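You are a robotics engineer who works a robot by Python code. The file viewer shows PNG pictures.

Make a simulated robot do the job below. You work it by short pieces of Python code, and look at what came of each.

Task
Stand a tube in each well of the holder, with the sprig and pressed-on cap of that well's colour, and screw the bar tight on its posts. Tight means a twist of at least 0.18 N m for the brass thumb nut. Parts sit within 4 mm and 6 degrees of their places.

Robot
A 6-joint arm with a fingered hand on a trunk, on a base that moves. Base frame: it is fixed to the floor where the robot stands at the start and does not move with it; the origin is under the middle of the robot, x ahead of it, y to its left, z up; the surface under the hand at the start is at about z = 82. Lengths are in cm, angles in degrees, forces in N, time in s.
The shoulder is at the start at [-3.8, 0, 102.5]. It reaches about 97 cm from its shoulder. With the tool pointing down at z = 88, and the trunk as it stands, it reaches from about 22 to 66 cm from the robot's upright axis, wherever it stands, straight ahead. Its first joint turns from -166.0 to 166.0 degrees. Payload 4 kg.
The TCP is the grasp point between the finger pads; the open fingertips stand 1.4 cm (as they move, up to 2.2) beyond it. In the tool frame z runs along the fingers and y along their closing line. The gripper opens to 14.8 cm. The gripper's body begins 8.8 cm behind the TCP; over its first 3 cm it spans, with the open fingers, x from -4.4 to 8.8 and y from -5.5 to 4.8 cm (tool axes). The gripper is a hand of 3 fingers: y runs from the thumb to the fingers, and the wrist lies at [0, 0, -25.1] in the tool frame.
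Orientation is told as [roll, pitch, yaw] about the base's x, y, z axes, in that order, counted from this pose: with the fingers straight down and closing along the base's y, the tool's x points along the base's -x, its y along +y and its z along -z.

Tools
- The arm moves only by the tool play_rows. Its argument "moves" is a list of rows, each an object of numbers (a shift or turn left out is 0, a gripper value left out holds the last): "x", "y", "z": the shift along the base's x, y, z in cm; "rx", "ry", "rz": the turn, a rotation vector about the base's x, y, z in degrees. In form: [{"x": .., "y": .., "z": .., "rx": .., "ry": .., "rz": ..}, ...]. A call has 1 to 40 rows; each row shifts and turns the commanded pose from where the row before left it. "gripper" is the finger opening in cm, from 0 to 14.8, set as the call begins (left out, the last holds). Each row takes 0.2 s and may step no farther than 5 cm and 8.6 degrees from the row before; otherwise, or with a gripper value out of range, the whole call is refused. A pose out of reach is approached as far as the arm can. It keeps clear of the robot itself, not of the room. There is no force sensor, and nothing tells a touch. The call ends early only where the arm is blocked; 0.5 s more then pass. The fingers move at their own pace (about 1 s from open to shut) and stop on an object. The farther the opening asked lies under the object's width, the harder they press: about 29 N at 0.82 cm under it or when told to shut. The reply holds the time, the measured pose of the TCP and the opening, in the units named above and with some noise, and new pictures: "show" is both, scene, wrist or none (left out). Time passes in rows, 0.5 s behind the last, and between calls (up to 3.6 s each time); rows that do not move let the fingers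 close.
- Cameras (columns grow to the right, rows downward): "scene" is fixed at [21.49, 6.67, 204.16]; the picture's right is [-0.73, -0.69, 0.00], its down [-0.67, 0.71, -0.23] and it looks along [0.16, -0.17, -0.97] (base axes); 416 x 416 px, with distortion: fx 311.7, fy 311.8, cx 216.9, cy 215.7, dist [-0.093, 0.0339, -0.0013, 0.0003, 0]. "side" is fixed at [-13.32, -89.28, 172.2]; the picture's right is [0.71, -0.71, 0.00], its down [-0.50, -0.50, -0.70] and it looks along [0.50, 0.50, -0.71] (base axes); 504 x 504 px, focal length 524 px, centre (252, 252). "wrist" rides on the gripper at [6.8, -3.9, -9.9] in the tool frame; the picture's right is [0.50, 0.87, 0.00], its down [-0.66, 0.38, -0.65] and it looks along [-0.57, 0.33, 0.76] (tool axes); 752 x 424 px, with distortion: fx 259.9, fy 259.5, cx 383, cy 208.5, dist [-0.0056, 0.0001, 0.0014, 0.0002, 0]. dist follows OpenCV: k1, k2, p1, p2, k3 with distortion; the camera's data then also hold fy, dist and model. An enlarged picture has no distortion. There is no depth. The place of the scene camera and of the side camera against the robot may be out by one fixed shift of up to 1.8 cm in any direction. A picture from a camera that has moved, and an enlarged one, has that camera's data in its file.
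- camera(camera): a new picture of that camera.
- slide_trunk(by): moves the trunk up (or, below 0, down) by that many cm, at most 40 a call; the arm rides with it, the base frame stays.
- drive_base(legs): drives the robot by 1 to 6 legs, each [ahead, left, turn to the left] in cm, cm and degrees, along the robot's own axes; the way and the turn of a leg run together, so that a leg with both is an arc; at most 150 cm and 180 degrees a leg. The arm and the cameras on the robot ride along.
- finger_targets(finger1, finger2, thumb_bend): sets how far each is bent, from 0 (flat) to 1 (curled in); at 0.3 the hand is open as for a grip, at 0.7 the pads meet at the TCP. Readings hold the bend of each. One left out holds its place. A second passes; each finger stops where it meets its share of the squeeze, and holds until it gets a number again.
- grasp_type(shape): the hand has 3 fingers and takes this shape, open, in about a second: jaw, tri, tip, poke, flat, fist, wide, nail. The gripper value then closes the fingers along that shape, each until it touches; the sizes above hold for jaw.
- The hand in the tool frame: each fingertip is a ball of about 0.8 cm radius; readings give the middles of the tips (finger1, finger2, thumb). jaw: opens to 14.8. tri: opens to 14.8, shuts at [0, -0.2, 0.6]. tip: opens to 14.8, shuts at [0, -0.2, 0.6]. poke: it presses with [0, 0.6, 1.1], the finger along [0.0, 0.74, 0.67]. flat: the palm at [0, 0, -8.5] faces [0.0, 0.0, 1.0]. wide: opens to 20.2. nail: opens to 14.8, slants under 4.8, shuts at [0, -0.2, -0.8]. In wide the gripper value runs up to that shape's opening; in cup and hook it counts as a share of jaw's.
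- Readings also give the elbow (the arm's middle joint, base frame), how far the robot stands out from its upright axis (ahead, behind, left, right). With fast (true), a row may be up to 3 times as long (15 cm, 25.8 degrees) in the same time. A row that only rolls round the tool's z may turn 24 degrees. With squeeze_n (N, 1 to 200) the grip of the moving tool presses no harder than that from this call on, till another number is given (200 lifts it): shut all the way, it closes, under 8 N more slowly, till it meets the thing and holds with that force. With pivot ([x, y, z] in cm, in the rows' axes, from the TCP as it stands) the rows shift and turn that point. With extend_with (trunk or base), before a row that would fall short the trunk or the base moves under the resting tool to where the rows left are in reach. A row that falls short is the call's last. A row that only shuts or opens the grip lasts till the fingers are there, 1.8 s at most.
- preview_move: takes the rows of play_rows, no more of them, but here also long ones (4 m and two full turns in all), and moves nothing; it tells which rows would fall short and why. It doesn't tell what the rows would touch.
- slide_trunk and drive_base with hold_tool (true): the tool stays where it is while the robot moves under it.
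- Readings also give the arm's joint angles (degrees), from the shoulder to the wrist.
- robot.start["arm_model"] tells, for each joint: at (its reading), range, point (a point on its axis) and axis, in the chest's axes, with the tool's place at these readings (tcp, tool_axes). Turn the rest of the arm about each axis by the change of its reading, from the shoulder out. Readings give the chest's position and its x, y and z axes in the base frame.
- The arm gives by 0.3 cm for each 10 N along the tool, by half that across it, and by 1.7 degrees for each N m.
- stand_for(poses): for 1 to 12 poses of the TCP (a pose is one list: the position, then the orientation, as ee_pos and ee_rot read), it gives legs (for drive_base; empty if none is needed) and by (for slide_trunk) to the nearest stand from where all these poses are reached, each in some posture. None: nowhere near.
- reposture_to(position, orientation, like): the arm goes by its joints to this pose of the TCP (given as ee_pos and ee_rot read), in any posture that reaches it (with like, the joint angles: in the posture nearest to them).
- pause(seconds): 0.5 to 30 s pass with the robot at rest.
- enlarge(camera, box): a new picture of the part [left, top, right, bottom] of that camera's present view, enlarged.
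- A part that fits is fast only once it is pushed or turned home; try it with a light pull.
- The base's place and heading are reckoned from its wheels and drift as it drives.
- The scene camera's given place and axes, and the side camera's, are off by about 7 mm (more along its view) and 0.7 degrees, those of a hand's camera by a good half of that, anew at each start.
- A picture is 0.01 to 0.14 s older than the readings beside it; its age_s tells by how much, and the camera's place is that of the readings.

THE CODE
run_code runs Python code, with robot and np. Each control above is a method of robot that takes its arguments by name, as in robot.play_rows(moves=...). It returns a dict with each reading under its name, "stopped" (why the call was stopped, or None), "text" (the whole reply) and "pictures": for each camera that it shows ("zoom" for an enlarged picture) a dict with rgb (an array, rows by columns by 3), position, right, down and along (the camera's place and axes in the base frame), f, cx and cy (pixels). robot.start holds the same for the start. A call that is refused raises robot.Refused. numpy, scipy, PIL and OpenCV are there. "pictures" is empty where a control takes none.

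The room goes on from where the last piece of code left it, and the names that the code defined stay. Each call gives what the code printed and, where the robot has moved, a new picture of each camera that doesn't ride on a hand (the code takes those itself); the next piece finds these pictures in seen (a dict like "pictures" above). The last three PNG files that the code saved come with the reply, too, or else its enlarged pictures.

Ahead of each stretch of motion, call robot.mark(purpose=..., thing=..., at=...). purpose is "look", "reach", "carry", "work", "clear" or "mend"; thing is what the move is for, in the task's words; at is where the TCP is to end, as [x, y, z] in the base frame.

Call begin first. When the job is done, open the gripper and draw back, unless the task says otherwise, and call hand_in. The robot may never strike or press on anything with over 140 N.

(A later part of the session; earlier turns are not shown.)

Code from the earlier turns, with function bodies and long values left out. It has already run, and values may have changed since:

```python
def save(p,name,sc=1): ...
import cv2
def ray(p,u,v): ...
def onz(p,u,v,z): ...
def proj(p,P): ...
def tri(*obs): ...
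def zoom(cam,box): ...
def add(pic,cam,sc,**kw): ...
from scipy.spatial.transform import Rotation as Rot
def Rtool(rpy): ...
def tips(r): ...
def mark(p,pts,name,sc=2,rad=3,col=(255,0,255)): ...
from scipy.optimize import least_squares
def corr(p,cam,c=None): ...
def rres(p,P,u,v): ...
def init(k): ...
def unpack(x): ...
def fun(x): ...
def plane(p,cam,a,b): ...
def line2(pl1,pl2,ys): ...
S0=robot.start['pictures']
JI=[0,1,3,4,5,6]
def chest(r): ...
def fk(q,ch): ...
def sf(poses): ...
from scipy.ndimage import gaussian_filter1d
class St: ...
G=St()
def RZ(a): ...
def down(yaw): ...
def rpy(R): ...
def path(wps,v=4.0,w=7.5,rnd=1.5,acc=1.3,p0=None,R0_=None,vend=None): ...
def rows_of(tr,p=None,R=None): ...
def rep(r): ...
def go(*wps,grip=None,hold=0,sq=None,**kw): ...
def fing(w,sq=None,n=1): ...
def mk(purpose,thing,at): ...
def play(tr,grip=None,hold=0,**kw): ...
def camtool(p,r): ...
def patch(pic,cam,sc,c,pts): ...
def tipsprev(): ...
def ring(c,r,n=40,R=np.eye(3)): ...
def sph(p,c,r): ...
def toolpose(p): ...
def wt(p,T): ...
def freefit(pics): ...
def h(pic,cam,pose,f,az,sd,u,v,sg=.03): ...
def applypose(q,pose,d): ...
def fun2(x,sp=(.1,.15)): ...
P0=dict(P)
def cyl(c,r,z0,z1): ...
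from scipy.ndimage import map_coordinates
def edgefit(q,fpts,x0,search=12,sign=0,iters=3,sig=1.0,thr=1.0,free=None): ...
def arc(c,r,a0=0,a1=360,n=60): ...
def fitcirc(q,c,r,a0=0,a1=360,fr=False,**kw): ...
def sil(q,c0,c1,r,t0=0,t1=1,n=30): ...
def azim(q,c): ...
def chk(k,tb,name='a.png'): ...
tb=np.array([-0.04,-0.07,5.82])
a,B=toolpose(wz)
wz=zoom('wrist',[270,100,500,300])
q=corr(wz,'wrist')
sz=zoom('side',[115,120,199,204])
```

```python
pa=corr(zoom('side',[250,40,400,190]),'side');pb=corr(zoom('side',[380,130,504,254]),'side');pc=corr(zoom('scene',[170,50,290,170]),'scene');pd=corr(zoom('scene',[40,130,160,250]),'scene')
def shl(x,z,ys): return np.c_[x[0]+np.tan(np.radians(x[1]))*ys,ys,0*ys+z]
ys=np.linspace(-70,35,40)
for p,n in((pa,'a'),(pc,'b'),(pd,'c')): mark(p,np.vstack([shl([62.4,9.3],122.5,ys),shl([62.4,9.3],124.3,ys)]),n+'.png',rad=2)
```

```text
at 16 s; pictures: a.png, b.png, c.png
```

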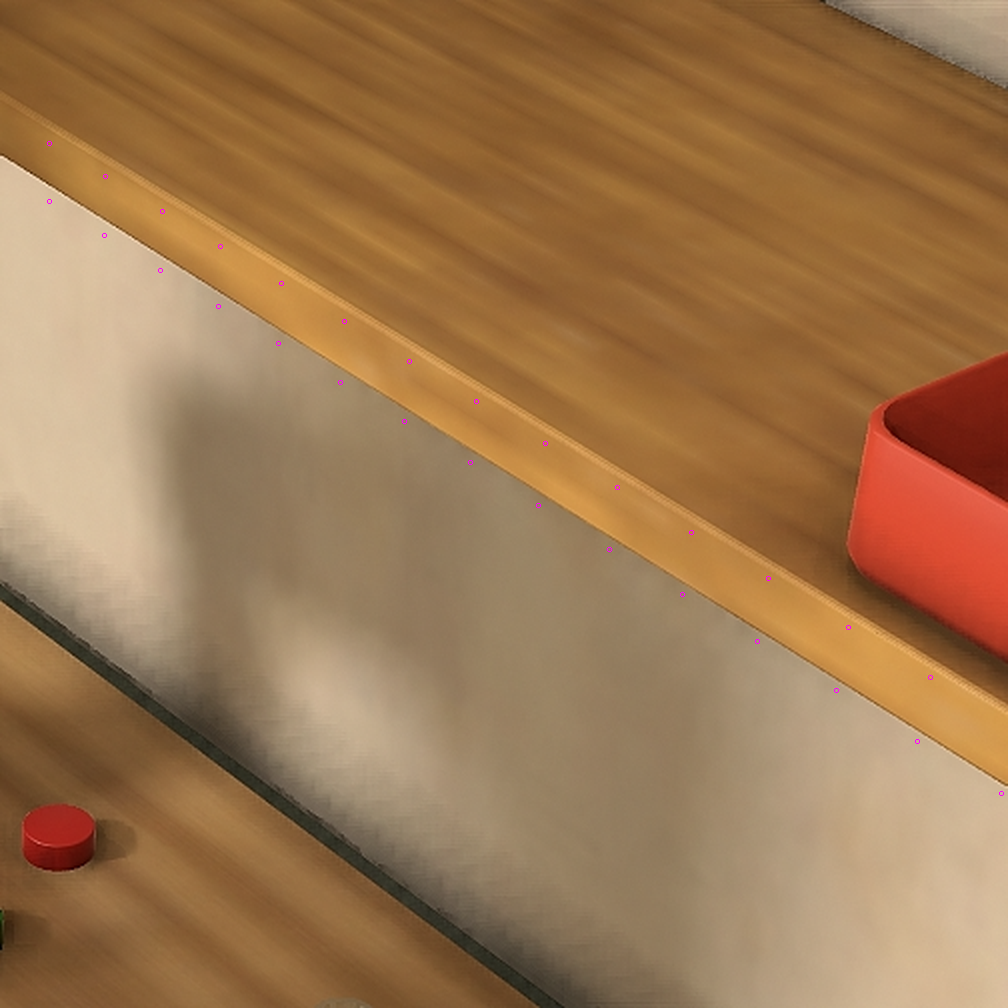

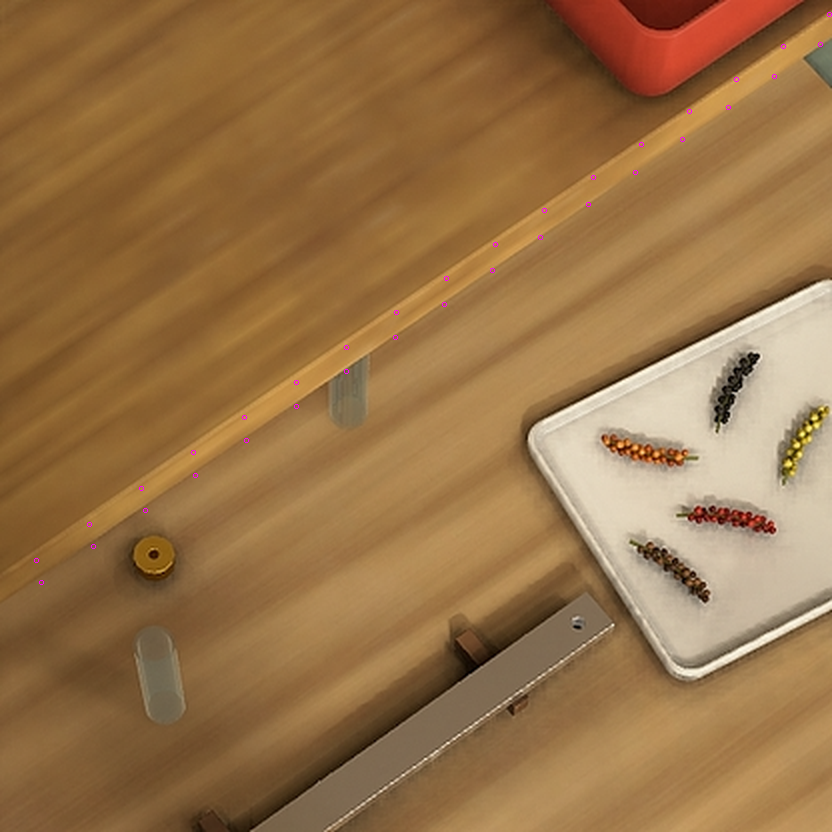

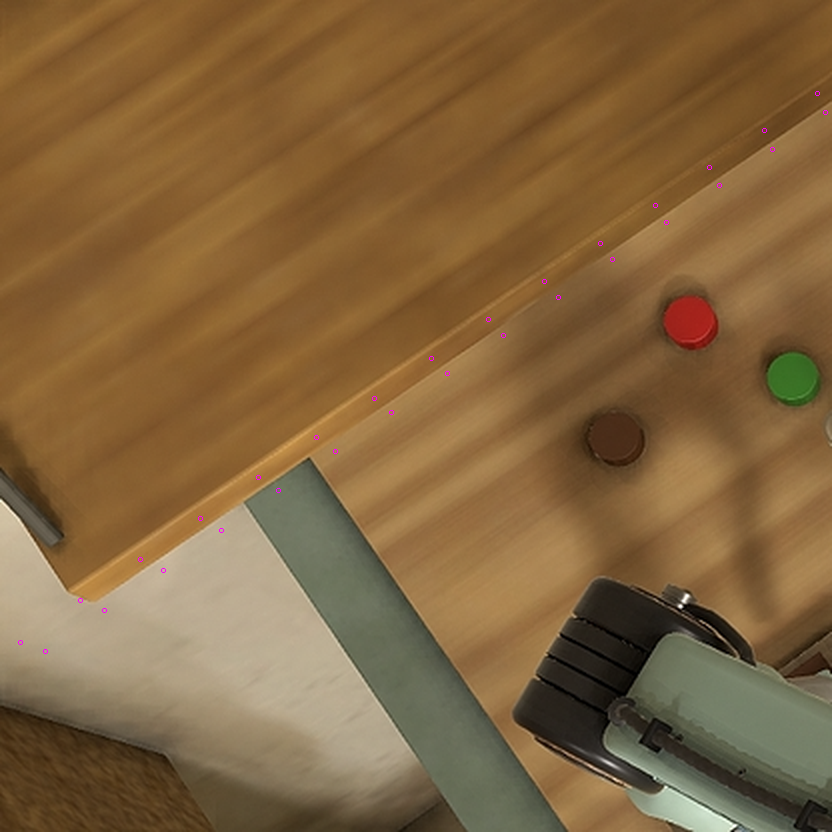

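```python
def fl(x):
    r=[]
    for p,uv,z in [(pa,(0,155),x[2]),(pa,(1008,787),x[2]),(pa,(0,91),x[3]),(pa,(1008,712),x[3]),(pc,(0,603),x[2]),(pc,(803,56),x[2]),(pd,(95,602),x[2]),(pd,(832,101),x[2]),(pd,(69,592),x[3])]:
        Q=onz(p,uv[0]/2,uv[1]/2,z);r.append(Q[0]-x[0]-np.tan(np.radians(x[1]))*Q[1])
    return r
so=least_squares(fl,[62.4,9.3,122.5,124.3]);print(so.x,so.fun);SH=so.x
# table frame
TA=np.radians(-SH[1]);Ud=np.array([np.cos(TA),np.sin(TA),0]);Ul=np.array([-np.sin(TA),np.cos(TA),0])
print('shelf d',SH[0]*Ud[0])
for uv in [(162,322),(383,150)]: Q=onz(corr(S0['scene'],'scene'),*uv,83.3);print(Q,Q@Ud)
def ik(p,R,q0,ch):
    q=np.array(q0,float)
    for it in range(60):
        a,B,pts,axs=fk(q,ch);e=np.r_[p-a,25*Rot.from_matrix(R@B.T).as_rotvec()]
        if np.abs(e).max()<2e-3: break
        J=np.array([np.r_[np.cross(axs[i],a-pts[i]),25*axs[i]] for i in JI]).T
        dq=np.degrees(np.linalg.solve(J.T@J+0.3*np.eye(6),J.T@e));dq*=min(1,12/np.abs(dq).max());q[JI]+=dq
    return q,np.abs(e).max(),pts
def handpts(w):
    r=.8+w/2;t=min(1,w/14.8);k1=[5.0+1.65*t**.6,-3.9-.9*t];k2=[r+1.75-2.2*t,-.6-1.0*t];out=[]
    if w<3: k2=[r+1.8,-.5]
    for az in(30,150,270):
        ch=np.array([[3.6,-9.5],k1,k2,[r+.15,.6]])
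        for i in range(3):
            for s_ in np.linspace(0,1,6 if i<2 else 4):
                c=ch[i]*(1-s_)+ch[i+1]*s_;out.append([c[0]*np.cos(np.radians(az)),c[0]*np.sin(np.radians(az)),c[1],[1.25,1.15,1.0][i] if not(i==2 and s_==1) else .9])
    out+=[[0,0,-12,4.6],[0,0,-16,3.2],[0,0,-20,3.8],[7.4,-4.3,-10.8,1.6]]
    return np.array(out)
OB={}  # upright cylinders: name->(x,y,r,ztop)
def setobs():
    for i in range(2,7): OB[f't{i}']=(*P0[f't{i}t'][:2],1.25,91.8)
    OB['tK']=(*P0['wK'][:2],1.35,93.1)
    for k in'LR': OB['post'+k]=(*P0[f'p{k}t'][:2],.72,93.6);OB['stud'+k]=(*P0[f'p{k}t'][:2],.3,95.7)
    for k in['cY','cO','cG','cR','cB','cK']: OB[k]=(*P0[k][:2],1.55,84.6)
    for k in['nA','nB']: OB[k]=(*P0[k][:2],1.3,84.85)
setobs()
BX={'block':((P0['wK']+P0['wG'])/2,2.2,13.8,87.35),'base':((P0['wK']+P0['wG'])/2,5.4,17.9,84.55),'bar':((P0['h1']+P0['h2'])/2,1.35,17.6,85.5)}
G.Rw=np.eye(3);G.tw=np.zeros(3)   # robot frame = Rw@world+tw
def toW(X): return (np.array(X)-G.tw)@G.Rw
def toB(X): return np.array(X)@G.Rw.T+G.tw
def clear(tr,w,extra=None,skip=(),q0=None,ch=None,show=5):
    q=np.array(G.r['joint angles'] if q0 is None else q0,float);ch=chest(G.r) if ch is None else ch;hp=handpts(w);best={};Q=[];emax=0
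    if extra is not None: hp=np.vstack([hp,extra])
    def upd(k,d,i):
        if k not in skip and d<best.get(k,(1e9,))[0]: best[k]=(round(float(d),2),i)
    pp,RR=None,None;dense=[]
    for i,(p,R) in enumerate(tr):
        if pp is not None: dense.append((i,(p+pp)/2,Rot.from_rotvec(Rot.from_matrix(R@RR.T).as_rotvec()/2).as_matrix()@RR))
        dense.append((i,p,R));pp,RR=p,R
    for i,p,R in dense:
        q,e,pts=ik(p,R,q,ch);Q.append(q.copy());emax=max(emax,e)
        S=np.c_[p+hp[:,:3]@R.T,hp[:,3]];t=np.linspace(0,1,10)[:,None]
        el=pts[3]+0*t;fo=pts[4]-(pts[5]-pts[4])*.45
        S=np.vstack([S,np.r_[pts[5],4.6],np.c_[fo+t*(pts[5]-fo),np.where(t<.85,5.4,4.6)],np.r_[pts[3],7],np.c_[pts[1]+t*(pts[3]-pts[1]),6+0*t]]);S[:,:3]=toW(S[:,:3])
        dd=SH[0]*Ud[0]-S[:,:3]@Ud;dz=np.maximum(SH[2]-S[:,2],S[:,2]-SH[3]-7*(S[:,1]<-38))
        upd('shelf',(np.hypot(np.maximum(dd,0),np.maximum(dz,0))-S[:,3]).min(),i)
        m=S[:,:3]@Ud>22.5;upd('table',(S[m,2]-S[m,3]-83.3).min() if m.any() else 99,i)
        for k,(x,y,r,z) in OB.items(): upd(k,(np.hypot(np.maximum(np.hypot(S[:,0]-x,S[:,1]-y)-r,0),np.maximum(S[:,2]-z,0))-S[:,3]).min(),i)
        for k,(c,hd,hl,z) in BX.items():
            X=S[:,:3]-c;upd(k,(np.sqrt(np.maximum(np.abs(X@Ud)-hd,0)**2+np.maximum(np.abs(X@Ul)-hl,0)**2+np.maximum(S[:,2]-z,0)**2)-S[:,3]).min(),i)
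    Q=np.array(Q)
    if show: print(len(tr),'rows; ikerr %.2f'%emax,'qmin',Q.min(0)[JI].round(),'qmax',Q.max(0)[JI].round(),'dq',np.abs(np.diff(Q,axis=0)).max().round(1)*2 if len(Q)>1 else 0,sorted(best.items(),key=lambda x:x[1][0])[:show])
    return Q,best,emax
t2=P0['t2t'];print(t2)
dr=np.array([np.cos(np.radians(-39)),np.sin(np.radians(-39)),0]);pre=np.r_[t2[:2],89.6]-5.5*dr
tr=path([(np.r_[G.p[:2],97],None),((53.5,4.5,96.5),None),(pre+[-.6,.6,1.5],None),(pre+dr*1.0,None)],rnd=1.2)
_=clear(tr,4.6);_=clear(tr,6)
```

```text
[ 62.54   9.71 122.98 124.88] [-0.01 -0.01  0.12 -0.11  0.02  0.06 -0.02 -0.02 -0.03]
shelf d 61.64092310567247
[27.94 30.21 83.3 ] 22.45047869605397
[  8.18 -82.96  83.3 ] 22.044322391307333
[61.04 -4.75 91.78]
9 rows; ikerr 0.00 qmin [-14.  21.  73.  -3.  59. -83.] qmax [  2.  33.  86.   0.  67. -66.] dq 4.4 [('tK', (0.69, 1)), ('t2', (1.85, 8)), ('postL', (2.12, 0)), ('studL', (2.54, 0)), ('block', (2.85, 0))]
9 rows; ikerr 0.00 qmin [-14.  21.  73.  -3.  59. -83.] qmax [  2.  33.  86.   0.  67. -66.] dq 4.4 [('tK', (1.39, 1)), ('t2', (2.09, 8)), ('postL', (2.4, 1)), ('block', (2.53, 7)), ('studL', (2.82, 1))]
at 16 s; pictures: none, as the robot has not moved
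```

```python
tg=np.r_[t2[:2]+[0.05,0.05],89.5]
tr=path([(np.r_[G.p[:2],97.5],None),((53.5,4.5,97),None),(tg-5.5*dr+[-.6,.6,1.5],None),(tg-3*dr,None,2.5),(tg,None,2)],rnd=1.1)
_=clear(tr,5.4)
mk('reach','tube',tg)
play(tr,grip=5.4)
def tubefit(q,c,z0,z1,t0=0.05,t1=.95,top=True,search=14):
    def f(x):
        A,B=sil(q,[x[0],x[1],z0],[x[0],x[1],z1],1.22,t0,t1,30);az=azim(q,[x[0],x[1],0])
        A2,B2=arc([x[0],x[1],z0+.22],1.22,az-80,az+80,30);A3,B3=arc([x[0],x[1],z1],1.22,az+100,az+260,30)
        return np.vstack([A,A2,A3]),np.vstack([B,B2,B3])
    x,e,fr,E=edgefit(q,f,c[:2],search=search,thr=.3);return x,round(e,2),round(fr,2)
def attube(c):
    wz=zoom('wrist',[270,90,500,290]);q=corr(wz,'wrist');a,B=toolpose(wz)
    x,e,fr=tubefit(q,c,83.33,91.78);print('tube',x,e,fr,'tool',a,'offset',x-a[:2])
    mark(q,np.vstack([ring([*x,83.55],1.22),ring([*x,91.78],1.22)]),'a.png',rad=1);return x,a,B
x,a,B=attube(t2)
```

```text
11 rows; ikerr 0.00 qmin [-14.  21.  60.  -3.  59. -85.] qmax [  4.  40.  86.   1.  69. -66.] dq 5.2 [('t2', (0.94, 9)), ('tK', (1.09, 1)), ('postL', (2.27, 1)), ('studL', (2.69, 1)), ('block', (2.87, 0))]
t 18.4 pos [61.2, -4.51, 89.35] err [ 0.11  0.19 -0.15] [ 0.15  0.28 -0.07] w 5.35 q [4.2, 40.6, 0.0, 59.0, 0.8, 70.0, -85.1]  
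tube [61.01 -4.63] 0.01 0.95 tool [61.17 -4.49 89.39] offset [-0.16 -0.14]
at 18 s; pictures: scene, side, a.png
```

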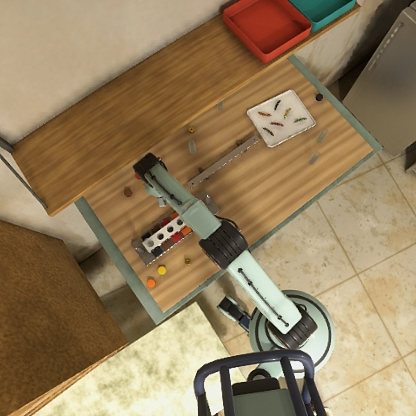

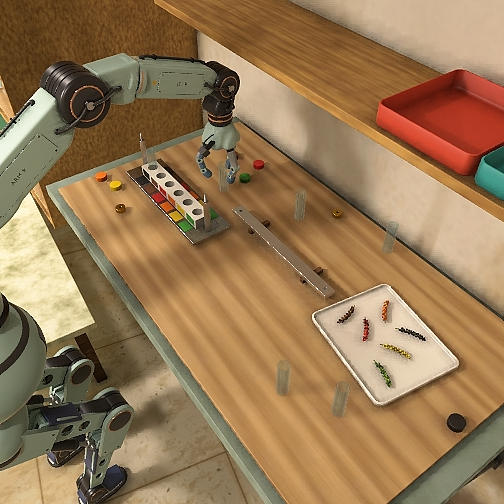

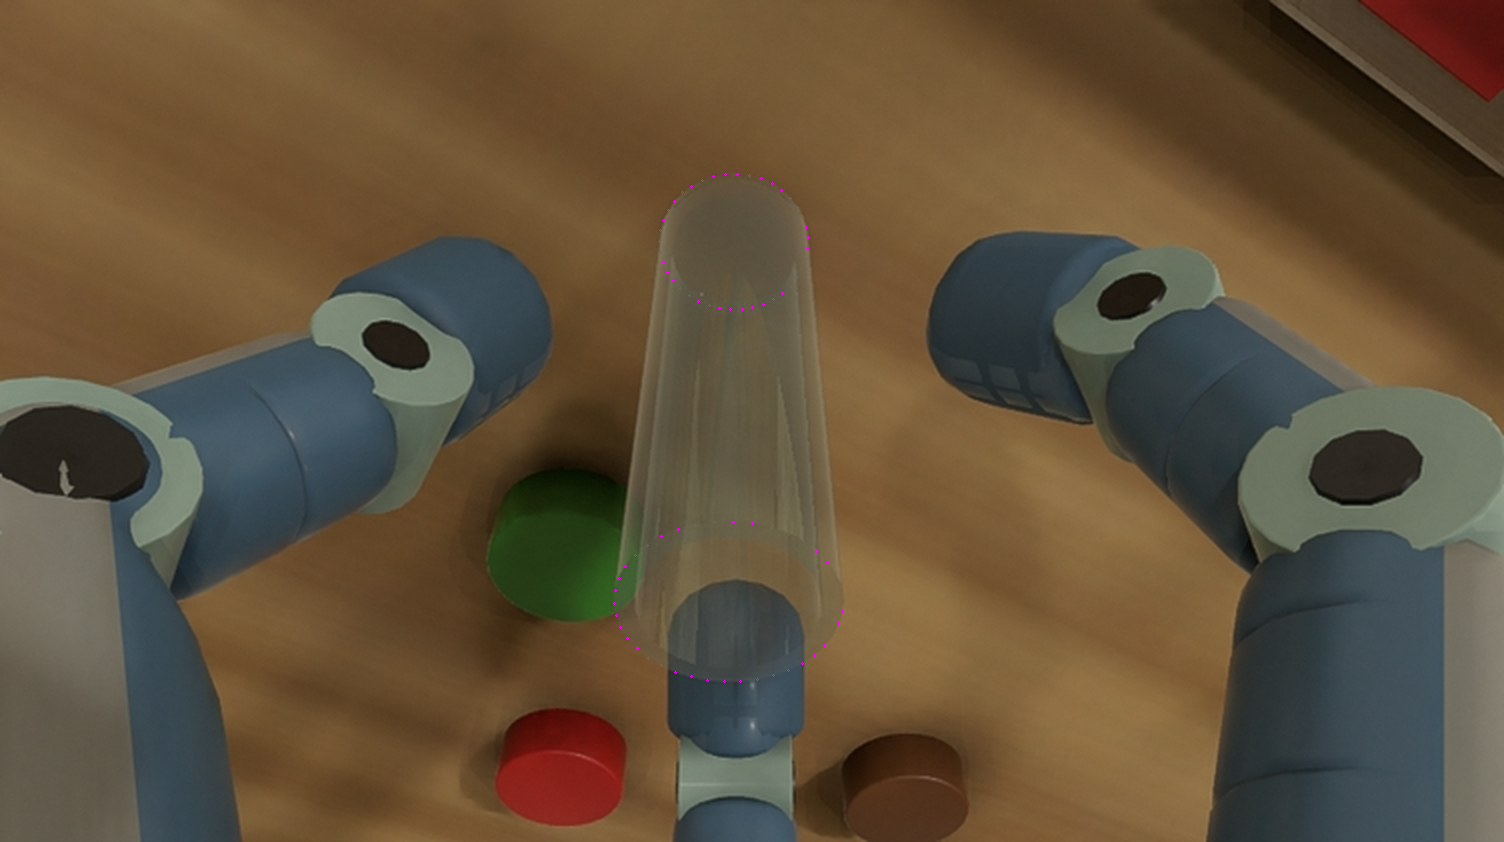

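```python
play([(G.p+[-0.2,-0.17,0],G.R)],grip=0,hold=5,squeeze_n=7)
print(G.r['fingertips'])
def heldfit(tb0,L=8.45,name='a.png',box=[270,90,500,290]):
    """tube held in the hand: foot (z fixed) and top, in the tool frame"""
    wz=zoom('wrist',box);q=corr(wz,'wrist');a,B=toolpose(wz)
    def f(x):
        c0=a+B@[x[0],x[1],tb0[2]];c1=a+B@[x[2],x[3],tb0[2]-L+.22];az=azim(q,c0)
        A,B1=sil(q,c0,c1,1.22,.02,.98,30);A2,B2=arc(c0,1.22,az-80,az+80,30);A3,B3=arc(c1,1.22,az+100,az+260,30)
        return np.vstack([A,A2,A3]),np.vstack([B1,B2,B3])
    x,e,fr,E=edgefit(q,f,[tb0[0],tb0[1],tb0[0]-.05,tb0[1]],search=12,thr=.3);print('held',x,round(e,2),round(fr,2))
    mark(q,f(x)[0],name,rad=1);return np.r_[x[:2],tb0[2]]
tb=heldfit([0,0,5.82])
wb=P0['wB'];mk('carry','tube',(wb[0],wb[1],90.7))
tube_pts=lambda z:np.array([[0,0,zz,1.25] for zz in np.linspace(-1,z-1.25,6)])
tr=path([(G.p+[0,0,2.2],None),((56.5,-0.5,92.6),None),((54.2,2.8,95.6),None),((wb[0]+.2,wb[1]-.3,96),None,2.5),((wb[0]+.05,wb[1]+.12,94.0),None,1.2)],rnd=.8)
_=clear(tr,2.4,extra=tube_pts(6.05),skip=('t2','table'))
```

```text
t 20.1 pos [60.98, -4.71, 89.36] err [ 0.09  0.16 -0.14] [ 0.03  0.2  -0.07] w 1.98 q [4.4, 40.2, 0.0, 59.8, 0.8, 69.5, -85.3]  
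[[1.37, 0.84, 0.56], [-1.87, 0.96, 0.61], [-0.02, -1.68, 0.67]]
held [-0.07  0.11 -0.07 -0.03] 0.25 0.63
10 rows; ikerr 0.00 qmin [ -9.  20.  60.  -2.  61. -86.] qmax [  5.  39.  88.   1.  70. -71.] dq 7.4 [('block', (0.6, 9)), ('tK', (1.6, 9)), ('shelf', (1.73, 1)), ('base', (3.04, 3)), ('cG', (4.52, 0))]
at 20 s; pictures: scene, side, a.png
```

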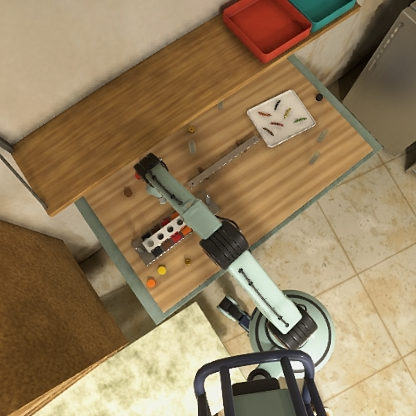

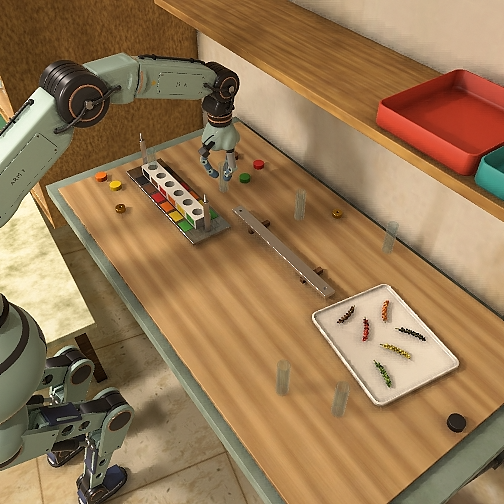

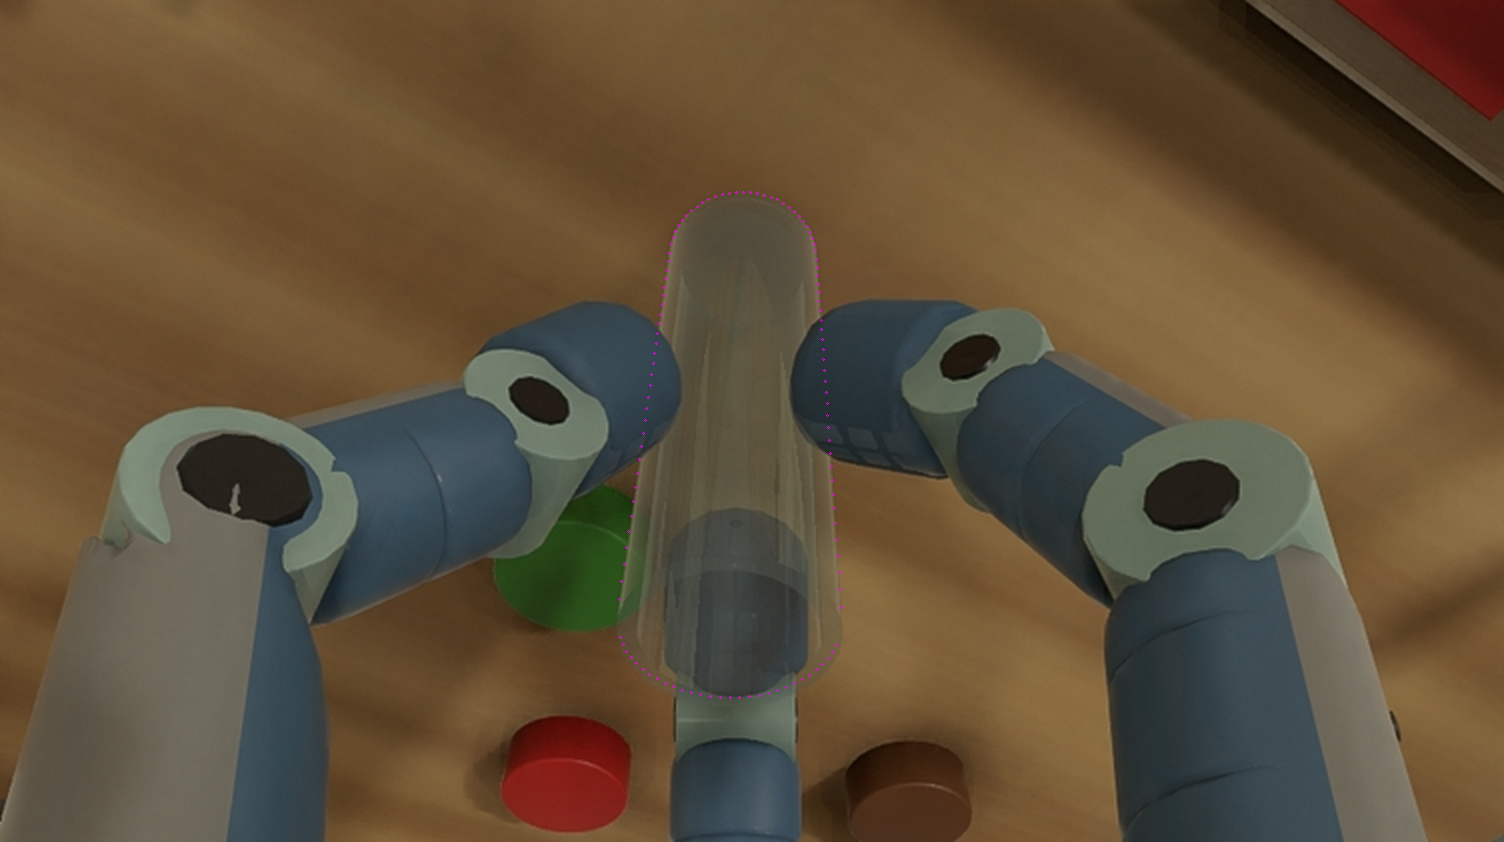

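```python
play(tr)
def align(k,tb0,L=8.45):
    wz=zoom('wrist',[290,105,476,209]);q=corr(wz,'wrist');a,B=toolpose(wz)
    wc=toB(P0[k]);w,e,fr=fitcirc(q,wc,1.31,search=20,sign=1)
    def f(x):
        c0=a+B@[x[0],x[1],tb0[2]];c1=a+B@[x[2],x[3],0];az=azim(q,c0)
        A,B1=sil(q,c0,c1,1.22,.03,.6,30);A2,B2=arc(c0,1.22,az-80,az+80,40)
        return np.vstack([A,A2]),np.vstack([B1,B2])
    x,e2,fr2,E=edgefit(q,lambda y:f([y[0],y[1],y[0],y[1]]),tb0[:2],search=7,thr=.3)
    foot=a+B@[x[0],x[1],tb0[2]];print('well',w,e,fr,'foot(tool)',x,round(e2,2),round(fr2,2),'foot',foot,'shift',w-foot[:2])
    mark(q,np.vstack([f([*x,*x])[0],ring([*w,wc[2]],1.31)]),'a.png',rad=1);return w-foot[:2],foot
tb=heldfit(tb,name='b.png')
sh_,foot=align('wB',tb)
```

```text
t 22.6 pos [50.14, 7.99, 93.91] err [-0.11  0.17 -0.09] [ 0.03  0.2  -0.07] w 2.09 q [-9.0, 20.6, 0.0, 87.9, -1.9, 61.0, -70.8]  
held [ 0.3  -0.2  -0.03  0.05] 0.72 0.55
well [50.27  7.9 ] 0.88 0.33 foot(tool) [ 0.28 -0.23] 0.88 0.43 foot [49.75  7.74 88.2 ] shift [0.52 0.16]
at 23 s; pictures: scene, side, b.png, a.png
```

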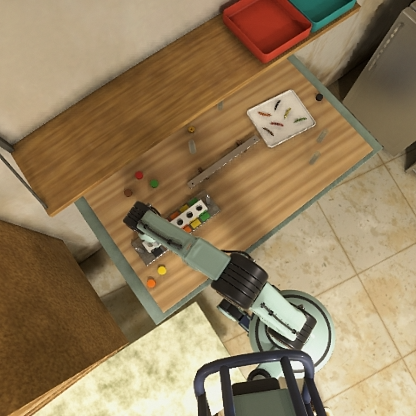

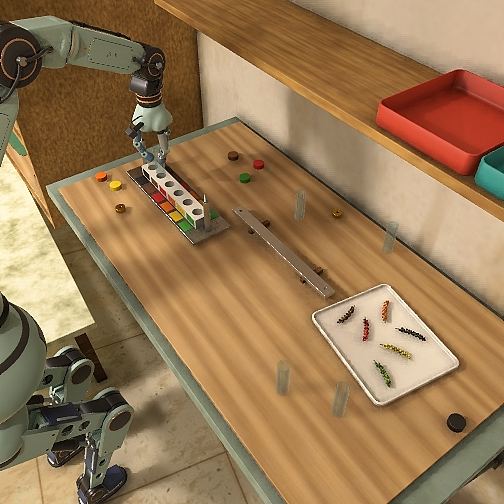

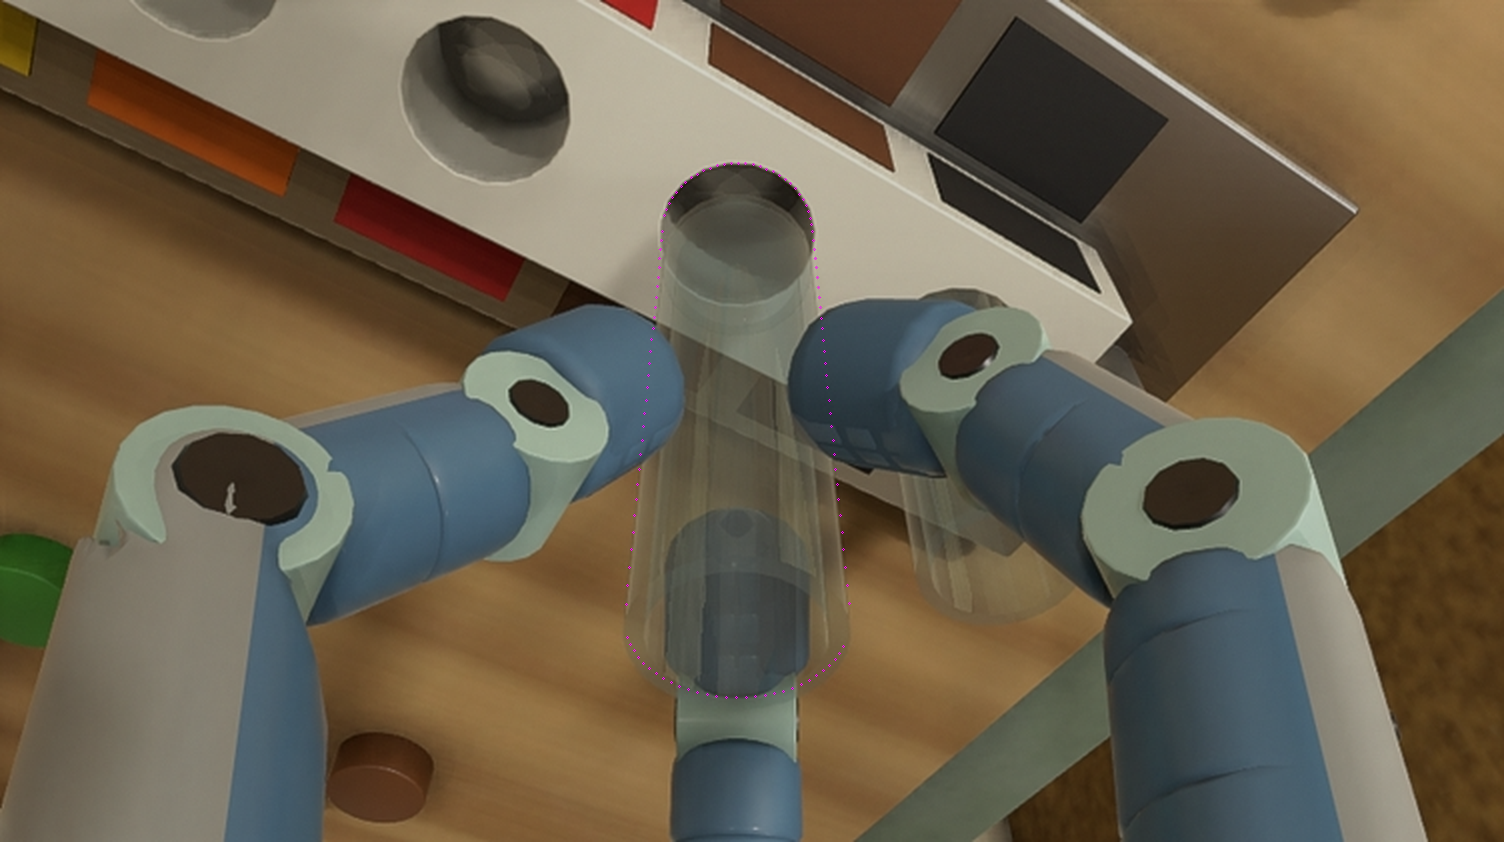

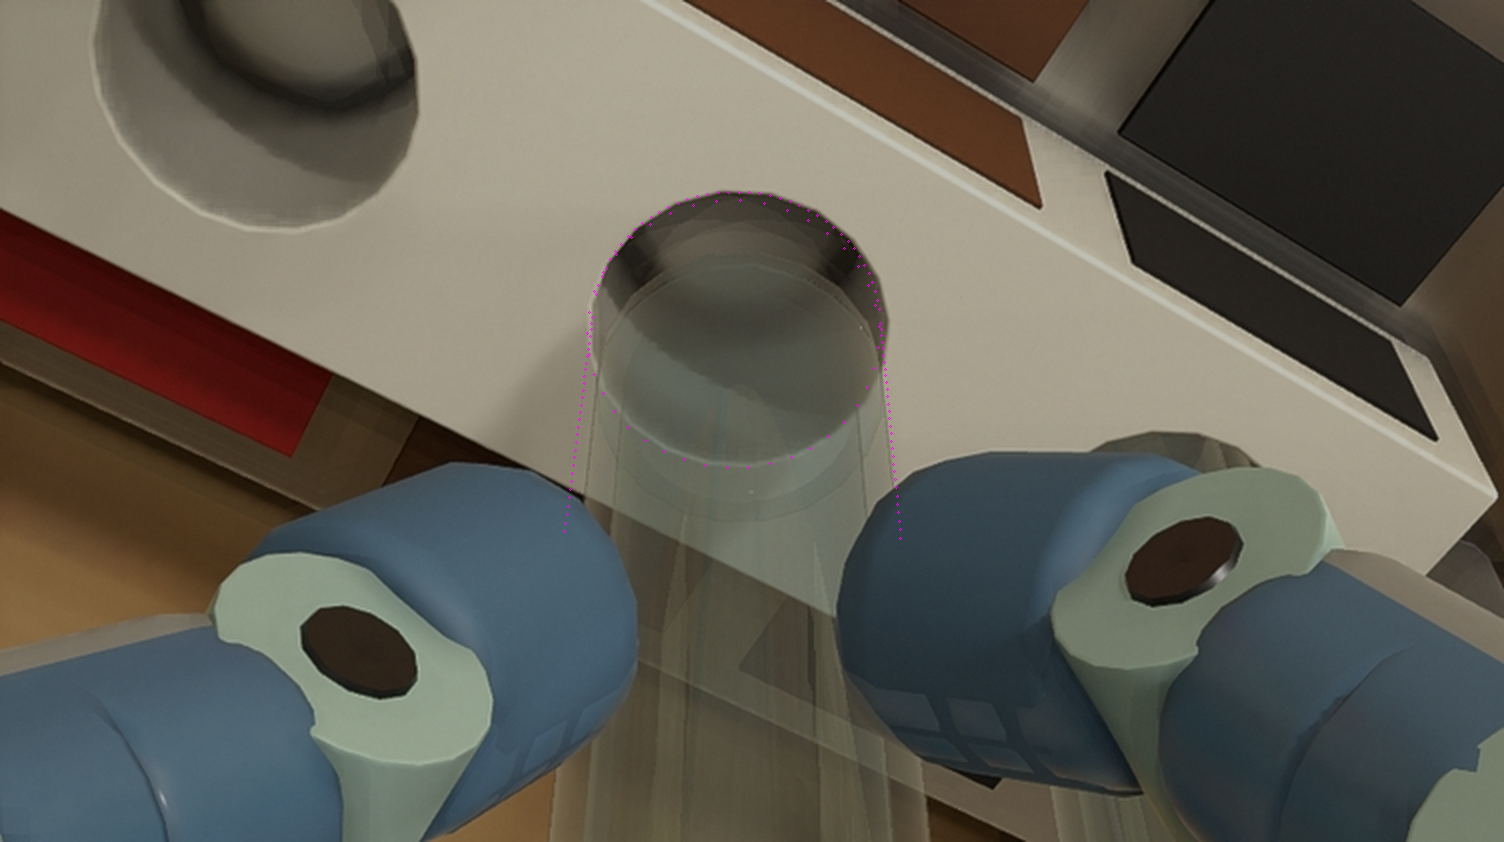

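```python
from scipy.spatial import cKDTree
def edgefit(q,fpts,x0,search=12,sign=0,iters=3,sig=1.0,thr=1.0,avoid=None,ad=5,prior=None):
    im=cv2.GaussianBlur(q['rgb'].astype(np.float32),(0,0),sig);Hh,W=im.shape[:2];x=np.array(x0,float)
    kd=cKDTree(avoid) if avoid is not None else None
    for it in range(iters):
        A,B=fpts(x);a=proj(q,A);t=proj(q,B)-a;t/=np.linalg.norm(t,axis=1)[:,None];n=np.c_[t[:,1],-t[:,0]]
        sr=search if it==0 else max(3,search/(2*it));ss=np.arange(-sr,sr+.01,.25)
        S=a[:,None,:]+ss[None,:,None]*n[:,None,:]-.5
        ok=(S[...,0].min(1)>1)&(S[...,0].max(1)<W-2)&(S[...,1].min(1)>1)&(S[...,1].max(1)<Hh-2)
        V=np.stack([map_coordinates(im[...,c],[S[...,1],S[...,0]],order=1,mode='nearest') for c in range(3)],-1)
        g=np.gradient(V,axis=1)*4;g=np.linalg.norm(g,axis=2) if sign==0 else sign*g.sum(2)/1.73
        g=gaussian_filter1d(g,2,axis=1)
        if kd is not None:
            dm=kd.query(S+.5)[0];g[dm<ad]=0
        j=g.argmax(1);w=g.max(1);ok&=(w>thr)&(j>0)&(j<len(ss)-1)
        if kd is not None: ok&=dm[np.arange(len(j)),j]>ad+.5
        E=a+ss[j][:,None]*n
        f=lambda y:np.r_[(((proj(q,fpts(y)[0])-E)*n).sum(1))[ok],[] if prior is None else (y-np.array(x0))/prior]
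        so=least_squares(f,x,loss='cauchy',f_scale=.7);x=so.x
    return x,float(np.median(np.abs(so.fun))),float((np.abs(so.fun)<1).sum()/len(a)),E[ok]
def align(k,tb0):
    wz=zoom('wrist',[290,105,476,209]);q=corr(wz,'wrist');a,B=toolpose(wz)
    wc=toB(P0[k]);w,e,fr=fitcirc(q,wc,1.31,search=20)
    def f(x):
        c0=a+B@[x[0],x[1],tb0[2]];c1=a+B@[x[0]*.5-.04,x[1]*.5,0];az=azim(q,c0)
        A,B1=sil(q,c0,c1,1.22,.03,.3,16);A2,B2=arc(c0,1.22,az-80,az+80,40)
        return np.vstack([A,A2]),np.vstack([B1,B2])
    x,e2,fr2,E=edgefit(q,f,tb0[:2],search=9,thr=.3,avoid=proj(q,ring([*w,wc[2]],1.31,400)),ad=4)
    foot=a+B@[x[0],x[1],tb0[2]];print('well',w,e,fr,'foot(tool)',x,round(e2,2),round(fr2,2),'foot',foot,'shift',w-foot[:2])
    mark(q,np.vstack([f(x)[0],ring([*w,wc[2]],1.31)]),'a.png',rad=1);return w-foot[:2],foot
tb=np.array([-0.07,0.08,5.82])
sh_,foot=align('wB',tb)
```

```text
well [50.18  7.92] 0.51 0.9 foot(tool) [-0.15  0.06] 0.66 0.51 foot [50.22  7.95 88.2 ] shift [-0.04 -0.03]
at 23 s; pictures: a.png
```

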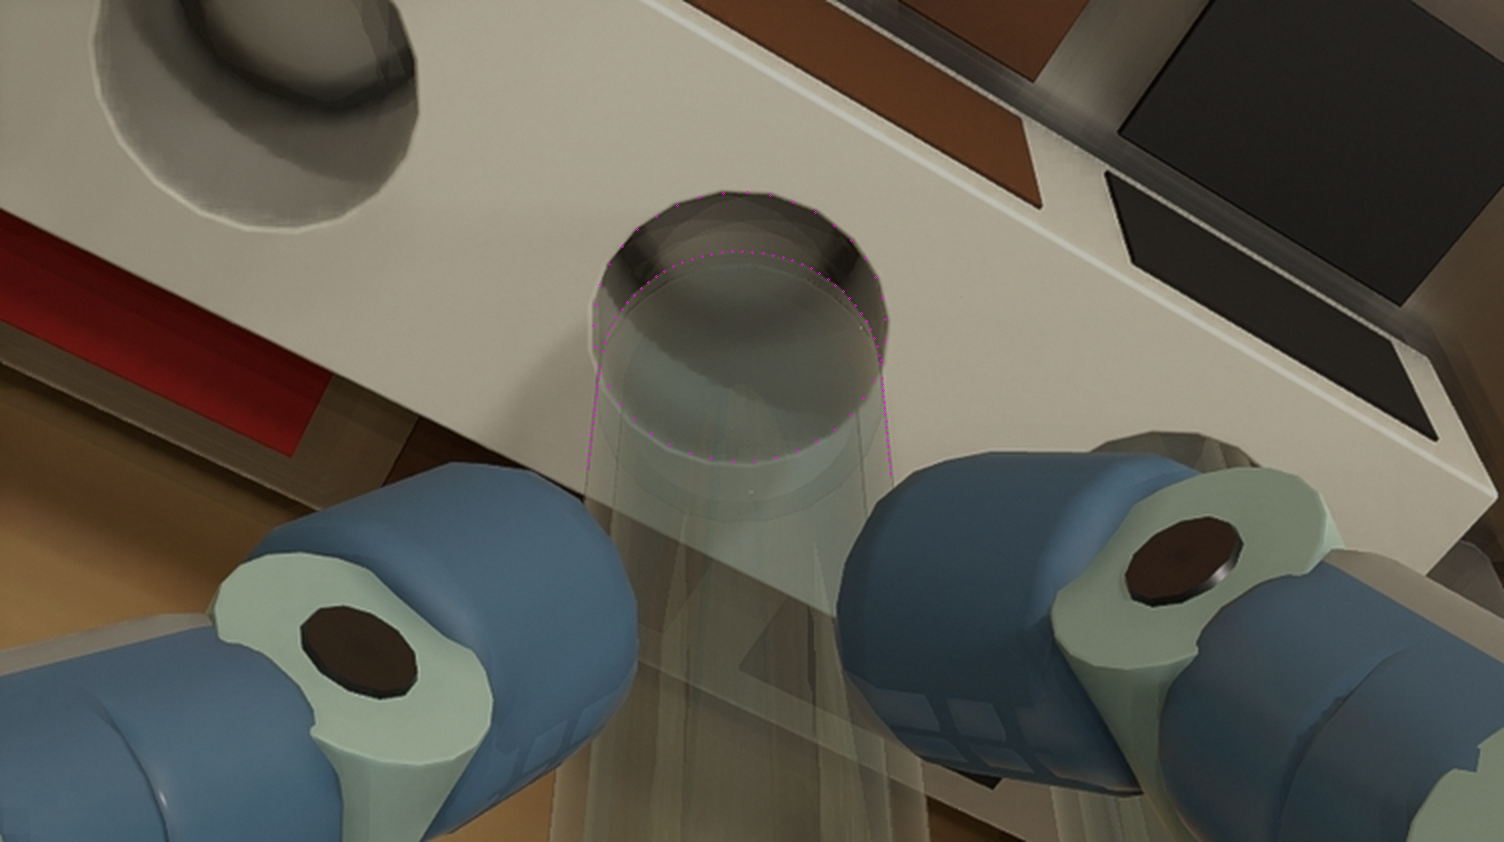

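```python
def insert(sh,zend=90.8):
    p=G.p+[sh[0],sh[1],0]
    go((p+[0,0,-.3],None,.5),(p+[0,0,-1.3],None,.5),(np.r_[p[:2],zend],None,.9),v=.9,rnd=0)
    wz=zoom('wrist',[270,90,500,290]);q=corr(wz,'wrist');a,B=toolpose(wz);print(G.r['fingertips'])
    mark(q,ring(a+B@[-.08,0,tb[2]-8.23],1.22),'a.png',rad=1)
insert(sh_)
```

```text
t 24.3 pos [50.36, 7.86, 90.72] err [ 0.15  0.07 -0.08] [ 0.05  0.3  -0.07] w 2.13 q [-8.8, 22.8, 0.0, 89.9, -2.0, 56.9, -70.9]  
[[1.37, 0.84, 0.56], [-1.83, 1.0, 0.55], [-0.03, -1.66, 0.45]]
at 24 s; pictures: scene, side, a.png
```

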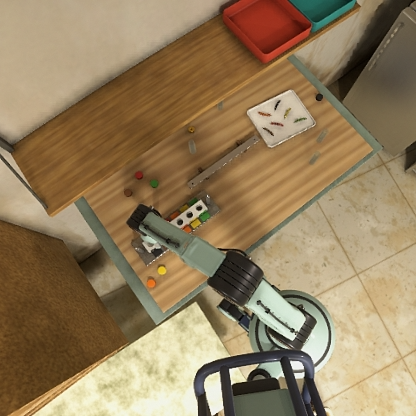

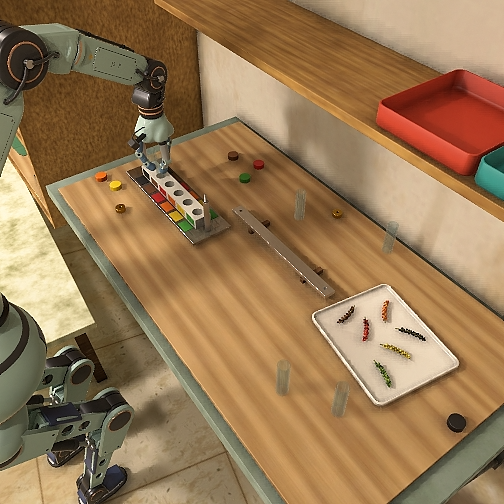

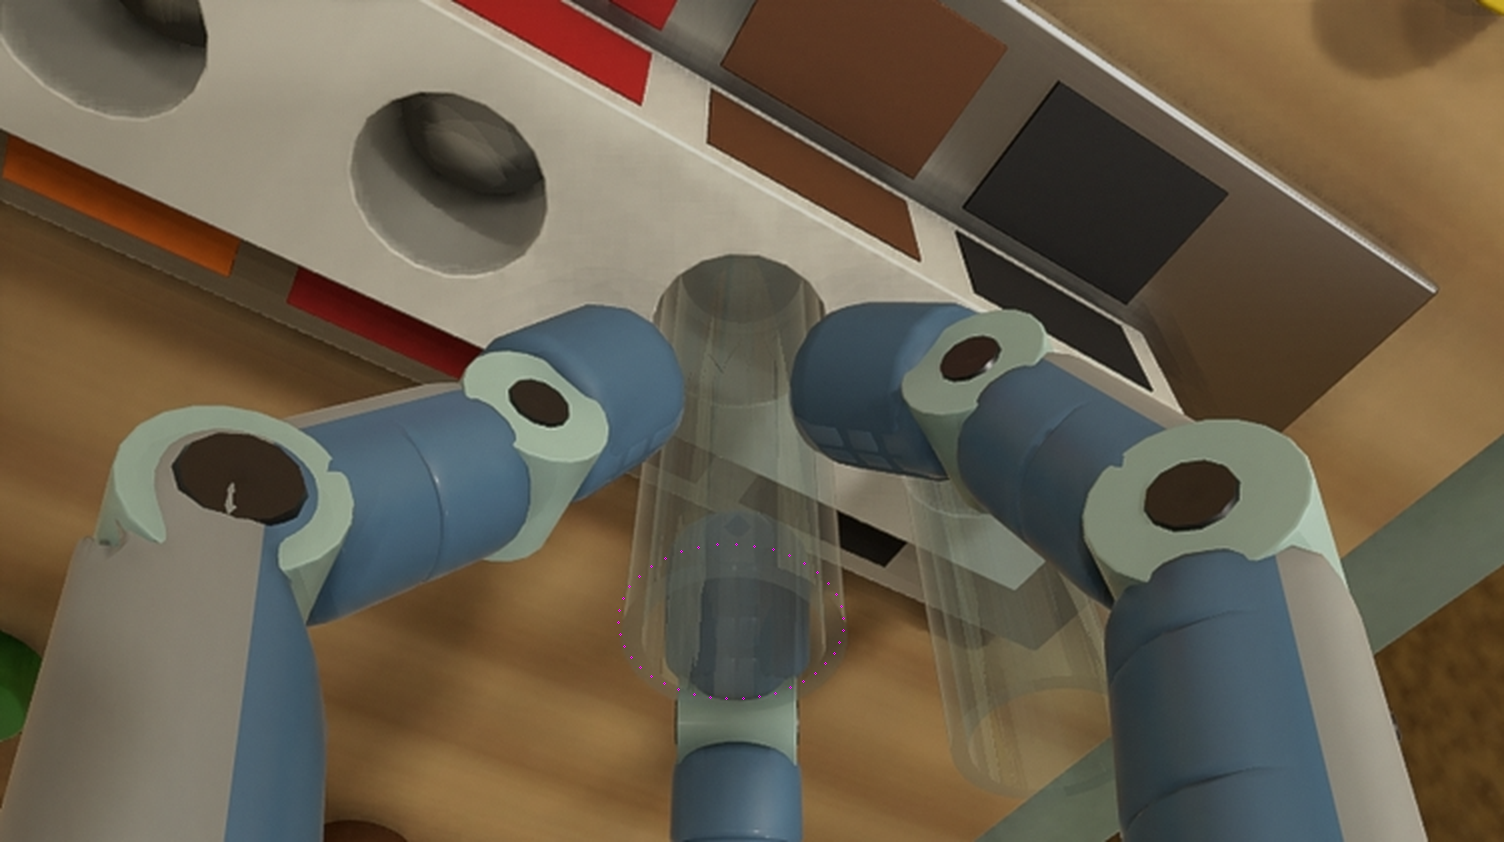

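```python
OB.pop('t2');OB['tB']=(*P0['wB'][:2],1.35,93.1)
mk('clear','tube',(45,3,103))
fing(4.8)
tr=path([(np.r_[G.p[:2],99],None),((45,3,103),None)],rnd=1.5);_=clear(tr,4.8)
play(tr)
w5=robot.camera(camera='wrist')['pictures']['wrist']
tS=zoom('scene',[250,90,320,160]);save(tS,'a.png',2)
sz=zoom('side',[115,120,199,204]);mark(corr(sz,'side'),np.vstack([ring([*P0[k][:2],93.0],1.22) for k in('wK','wB')]),'b.png',rad=1)
```

```text
t 25.5 pos [50.38, 7.86, 90.77] err [ 0.17  0.07 -0.03] [ 0.03  0.2  -0.07] w 4.84 q [-8.8, 22.7, 0.0, 89.9, -2.0, 56.9, -70.9]  
7 rows; ikerr 0.00 qmin [ -9.   7.  86.  -2.  58. -77.] qmax [ -4.  22.  93.  -1.  69. -71.] dq 4.4 [('tB', (1.01, 1)), ('tK', (1.76, 0)), ('block', (2.83, 0)), ('base', (5.63, 0)), ('postL', (5.84, 0))]
t 27.3 pos [44.92, 2.95, 103.13] err [-0.08 -0.05  0.13] [ 0.3  -0.05 -0.07] w 4.73 q [-3.8, 7.5, 0.0, 92.5, -0.7, 69.3, -76.7]
at 27 s; pictures: scene, side, a.png, b.png
```

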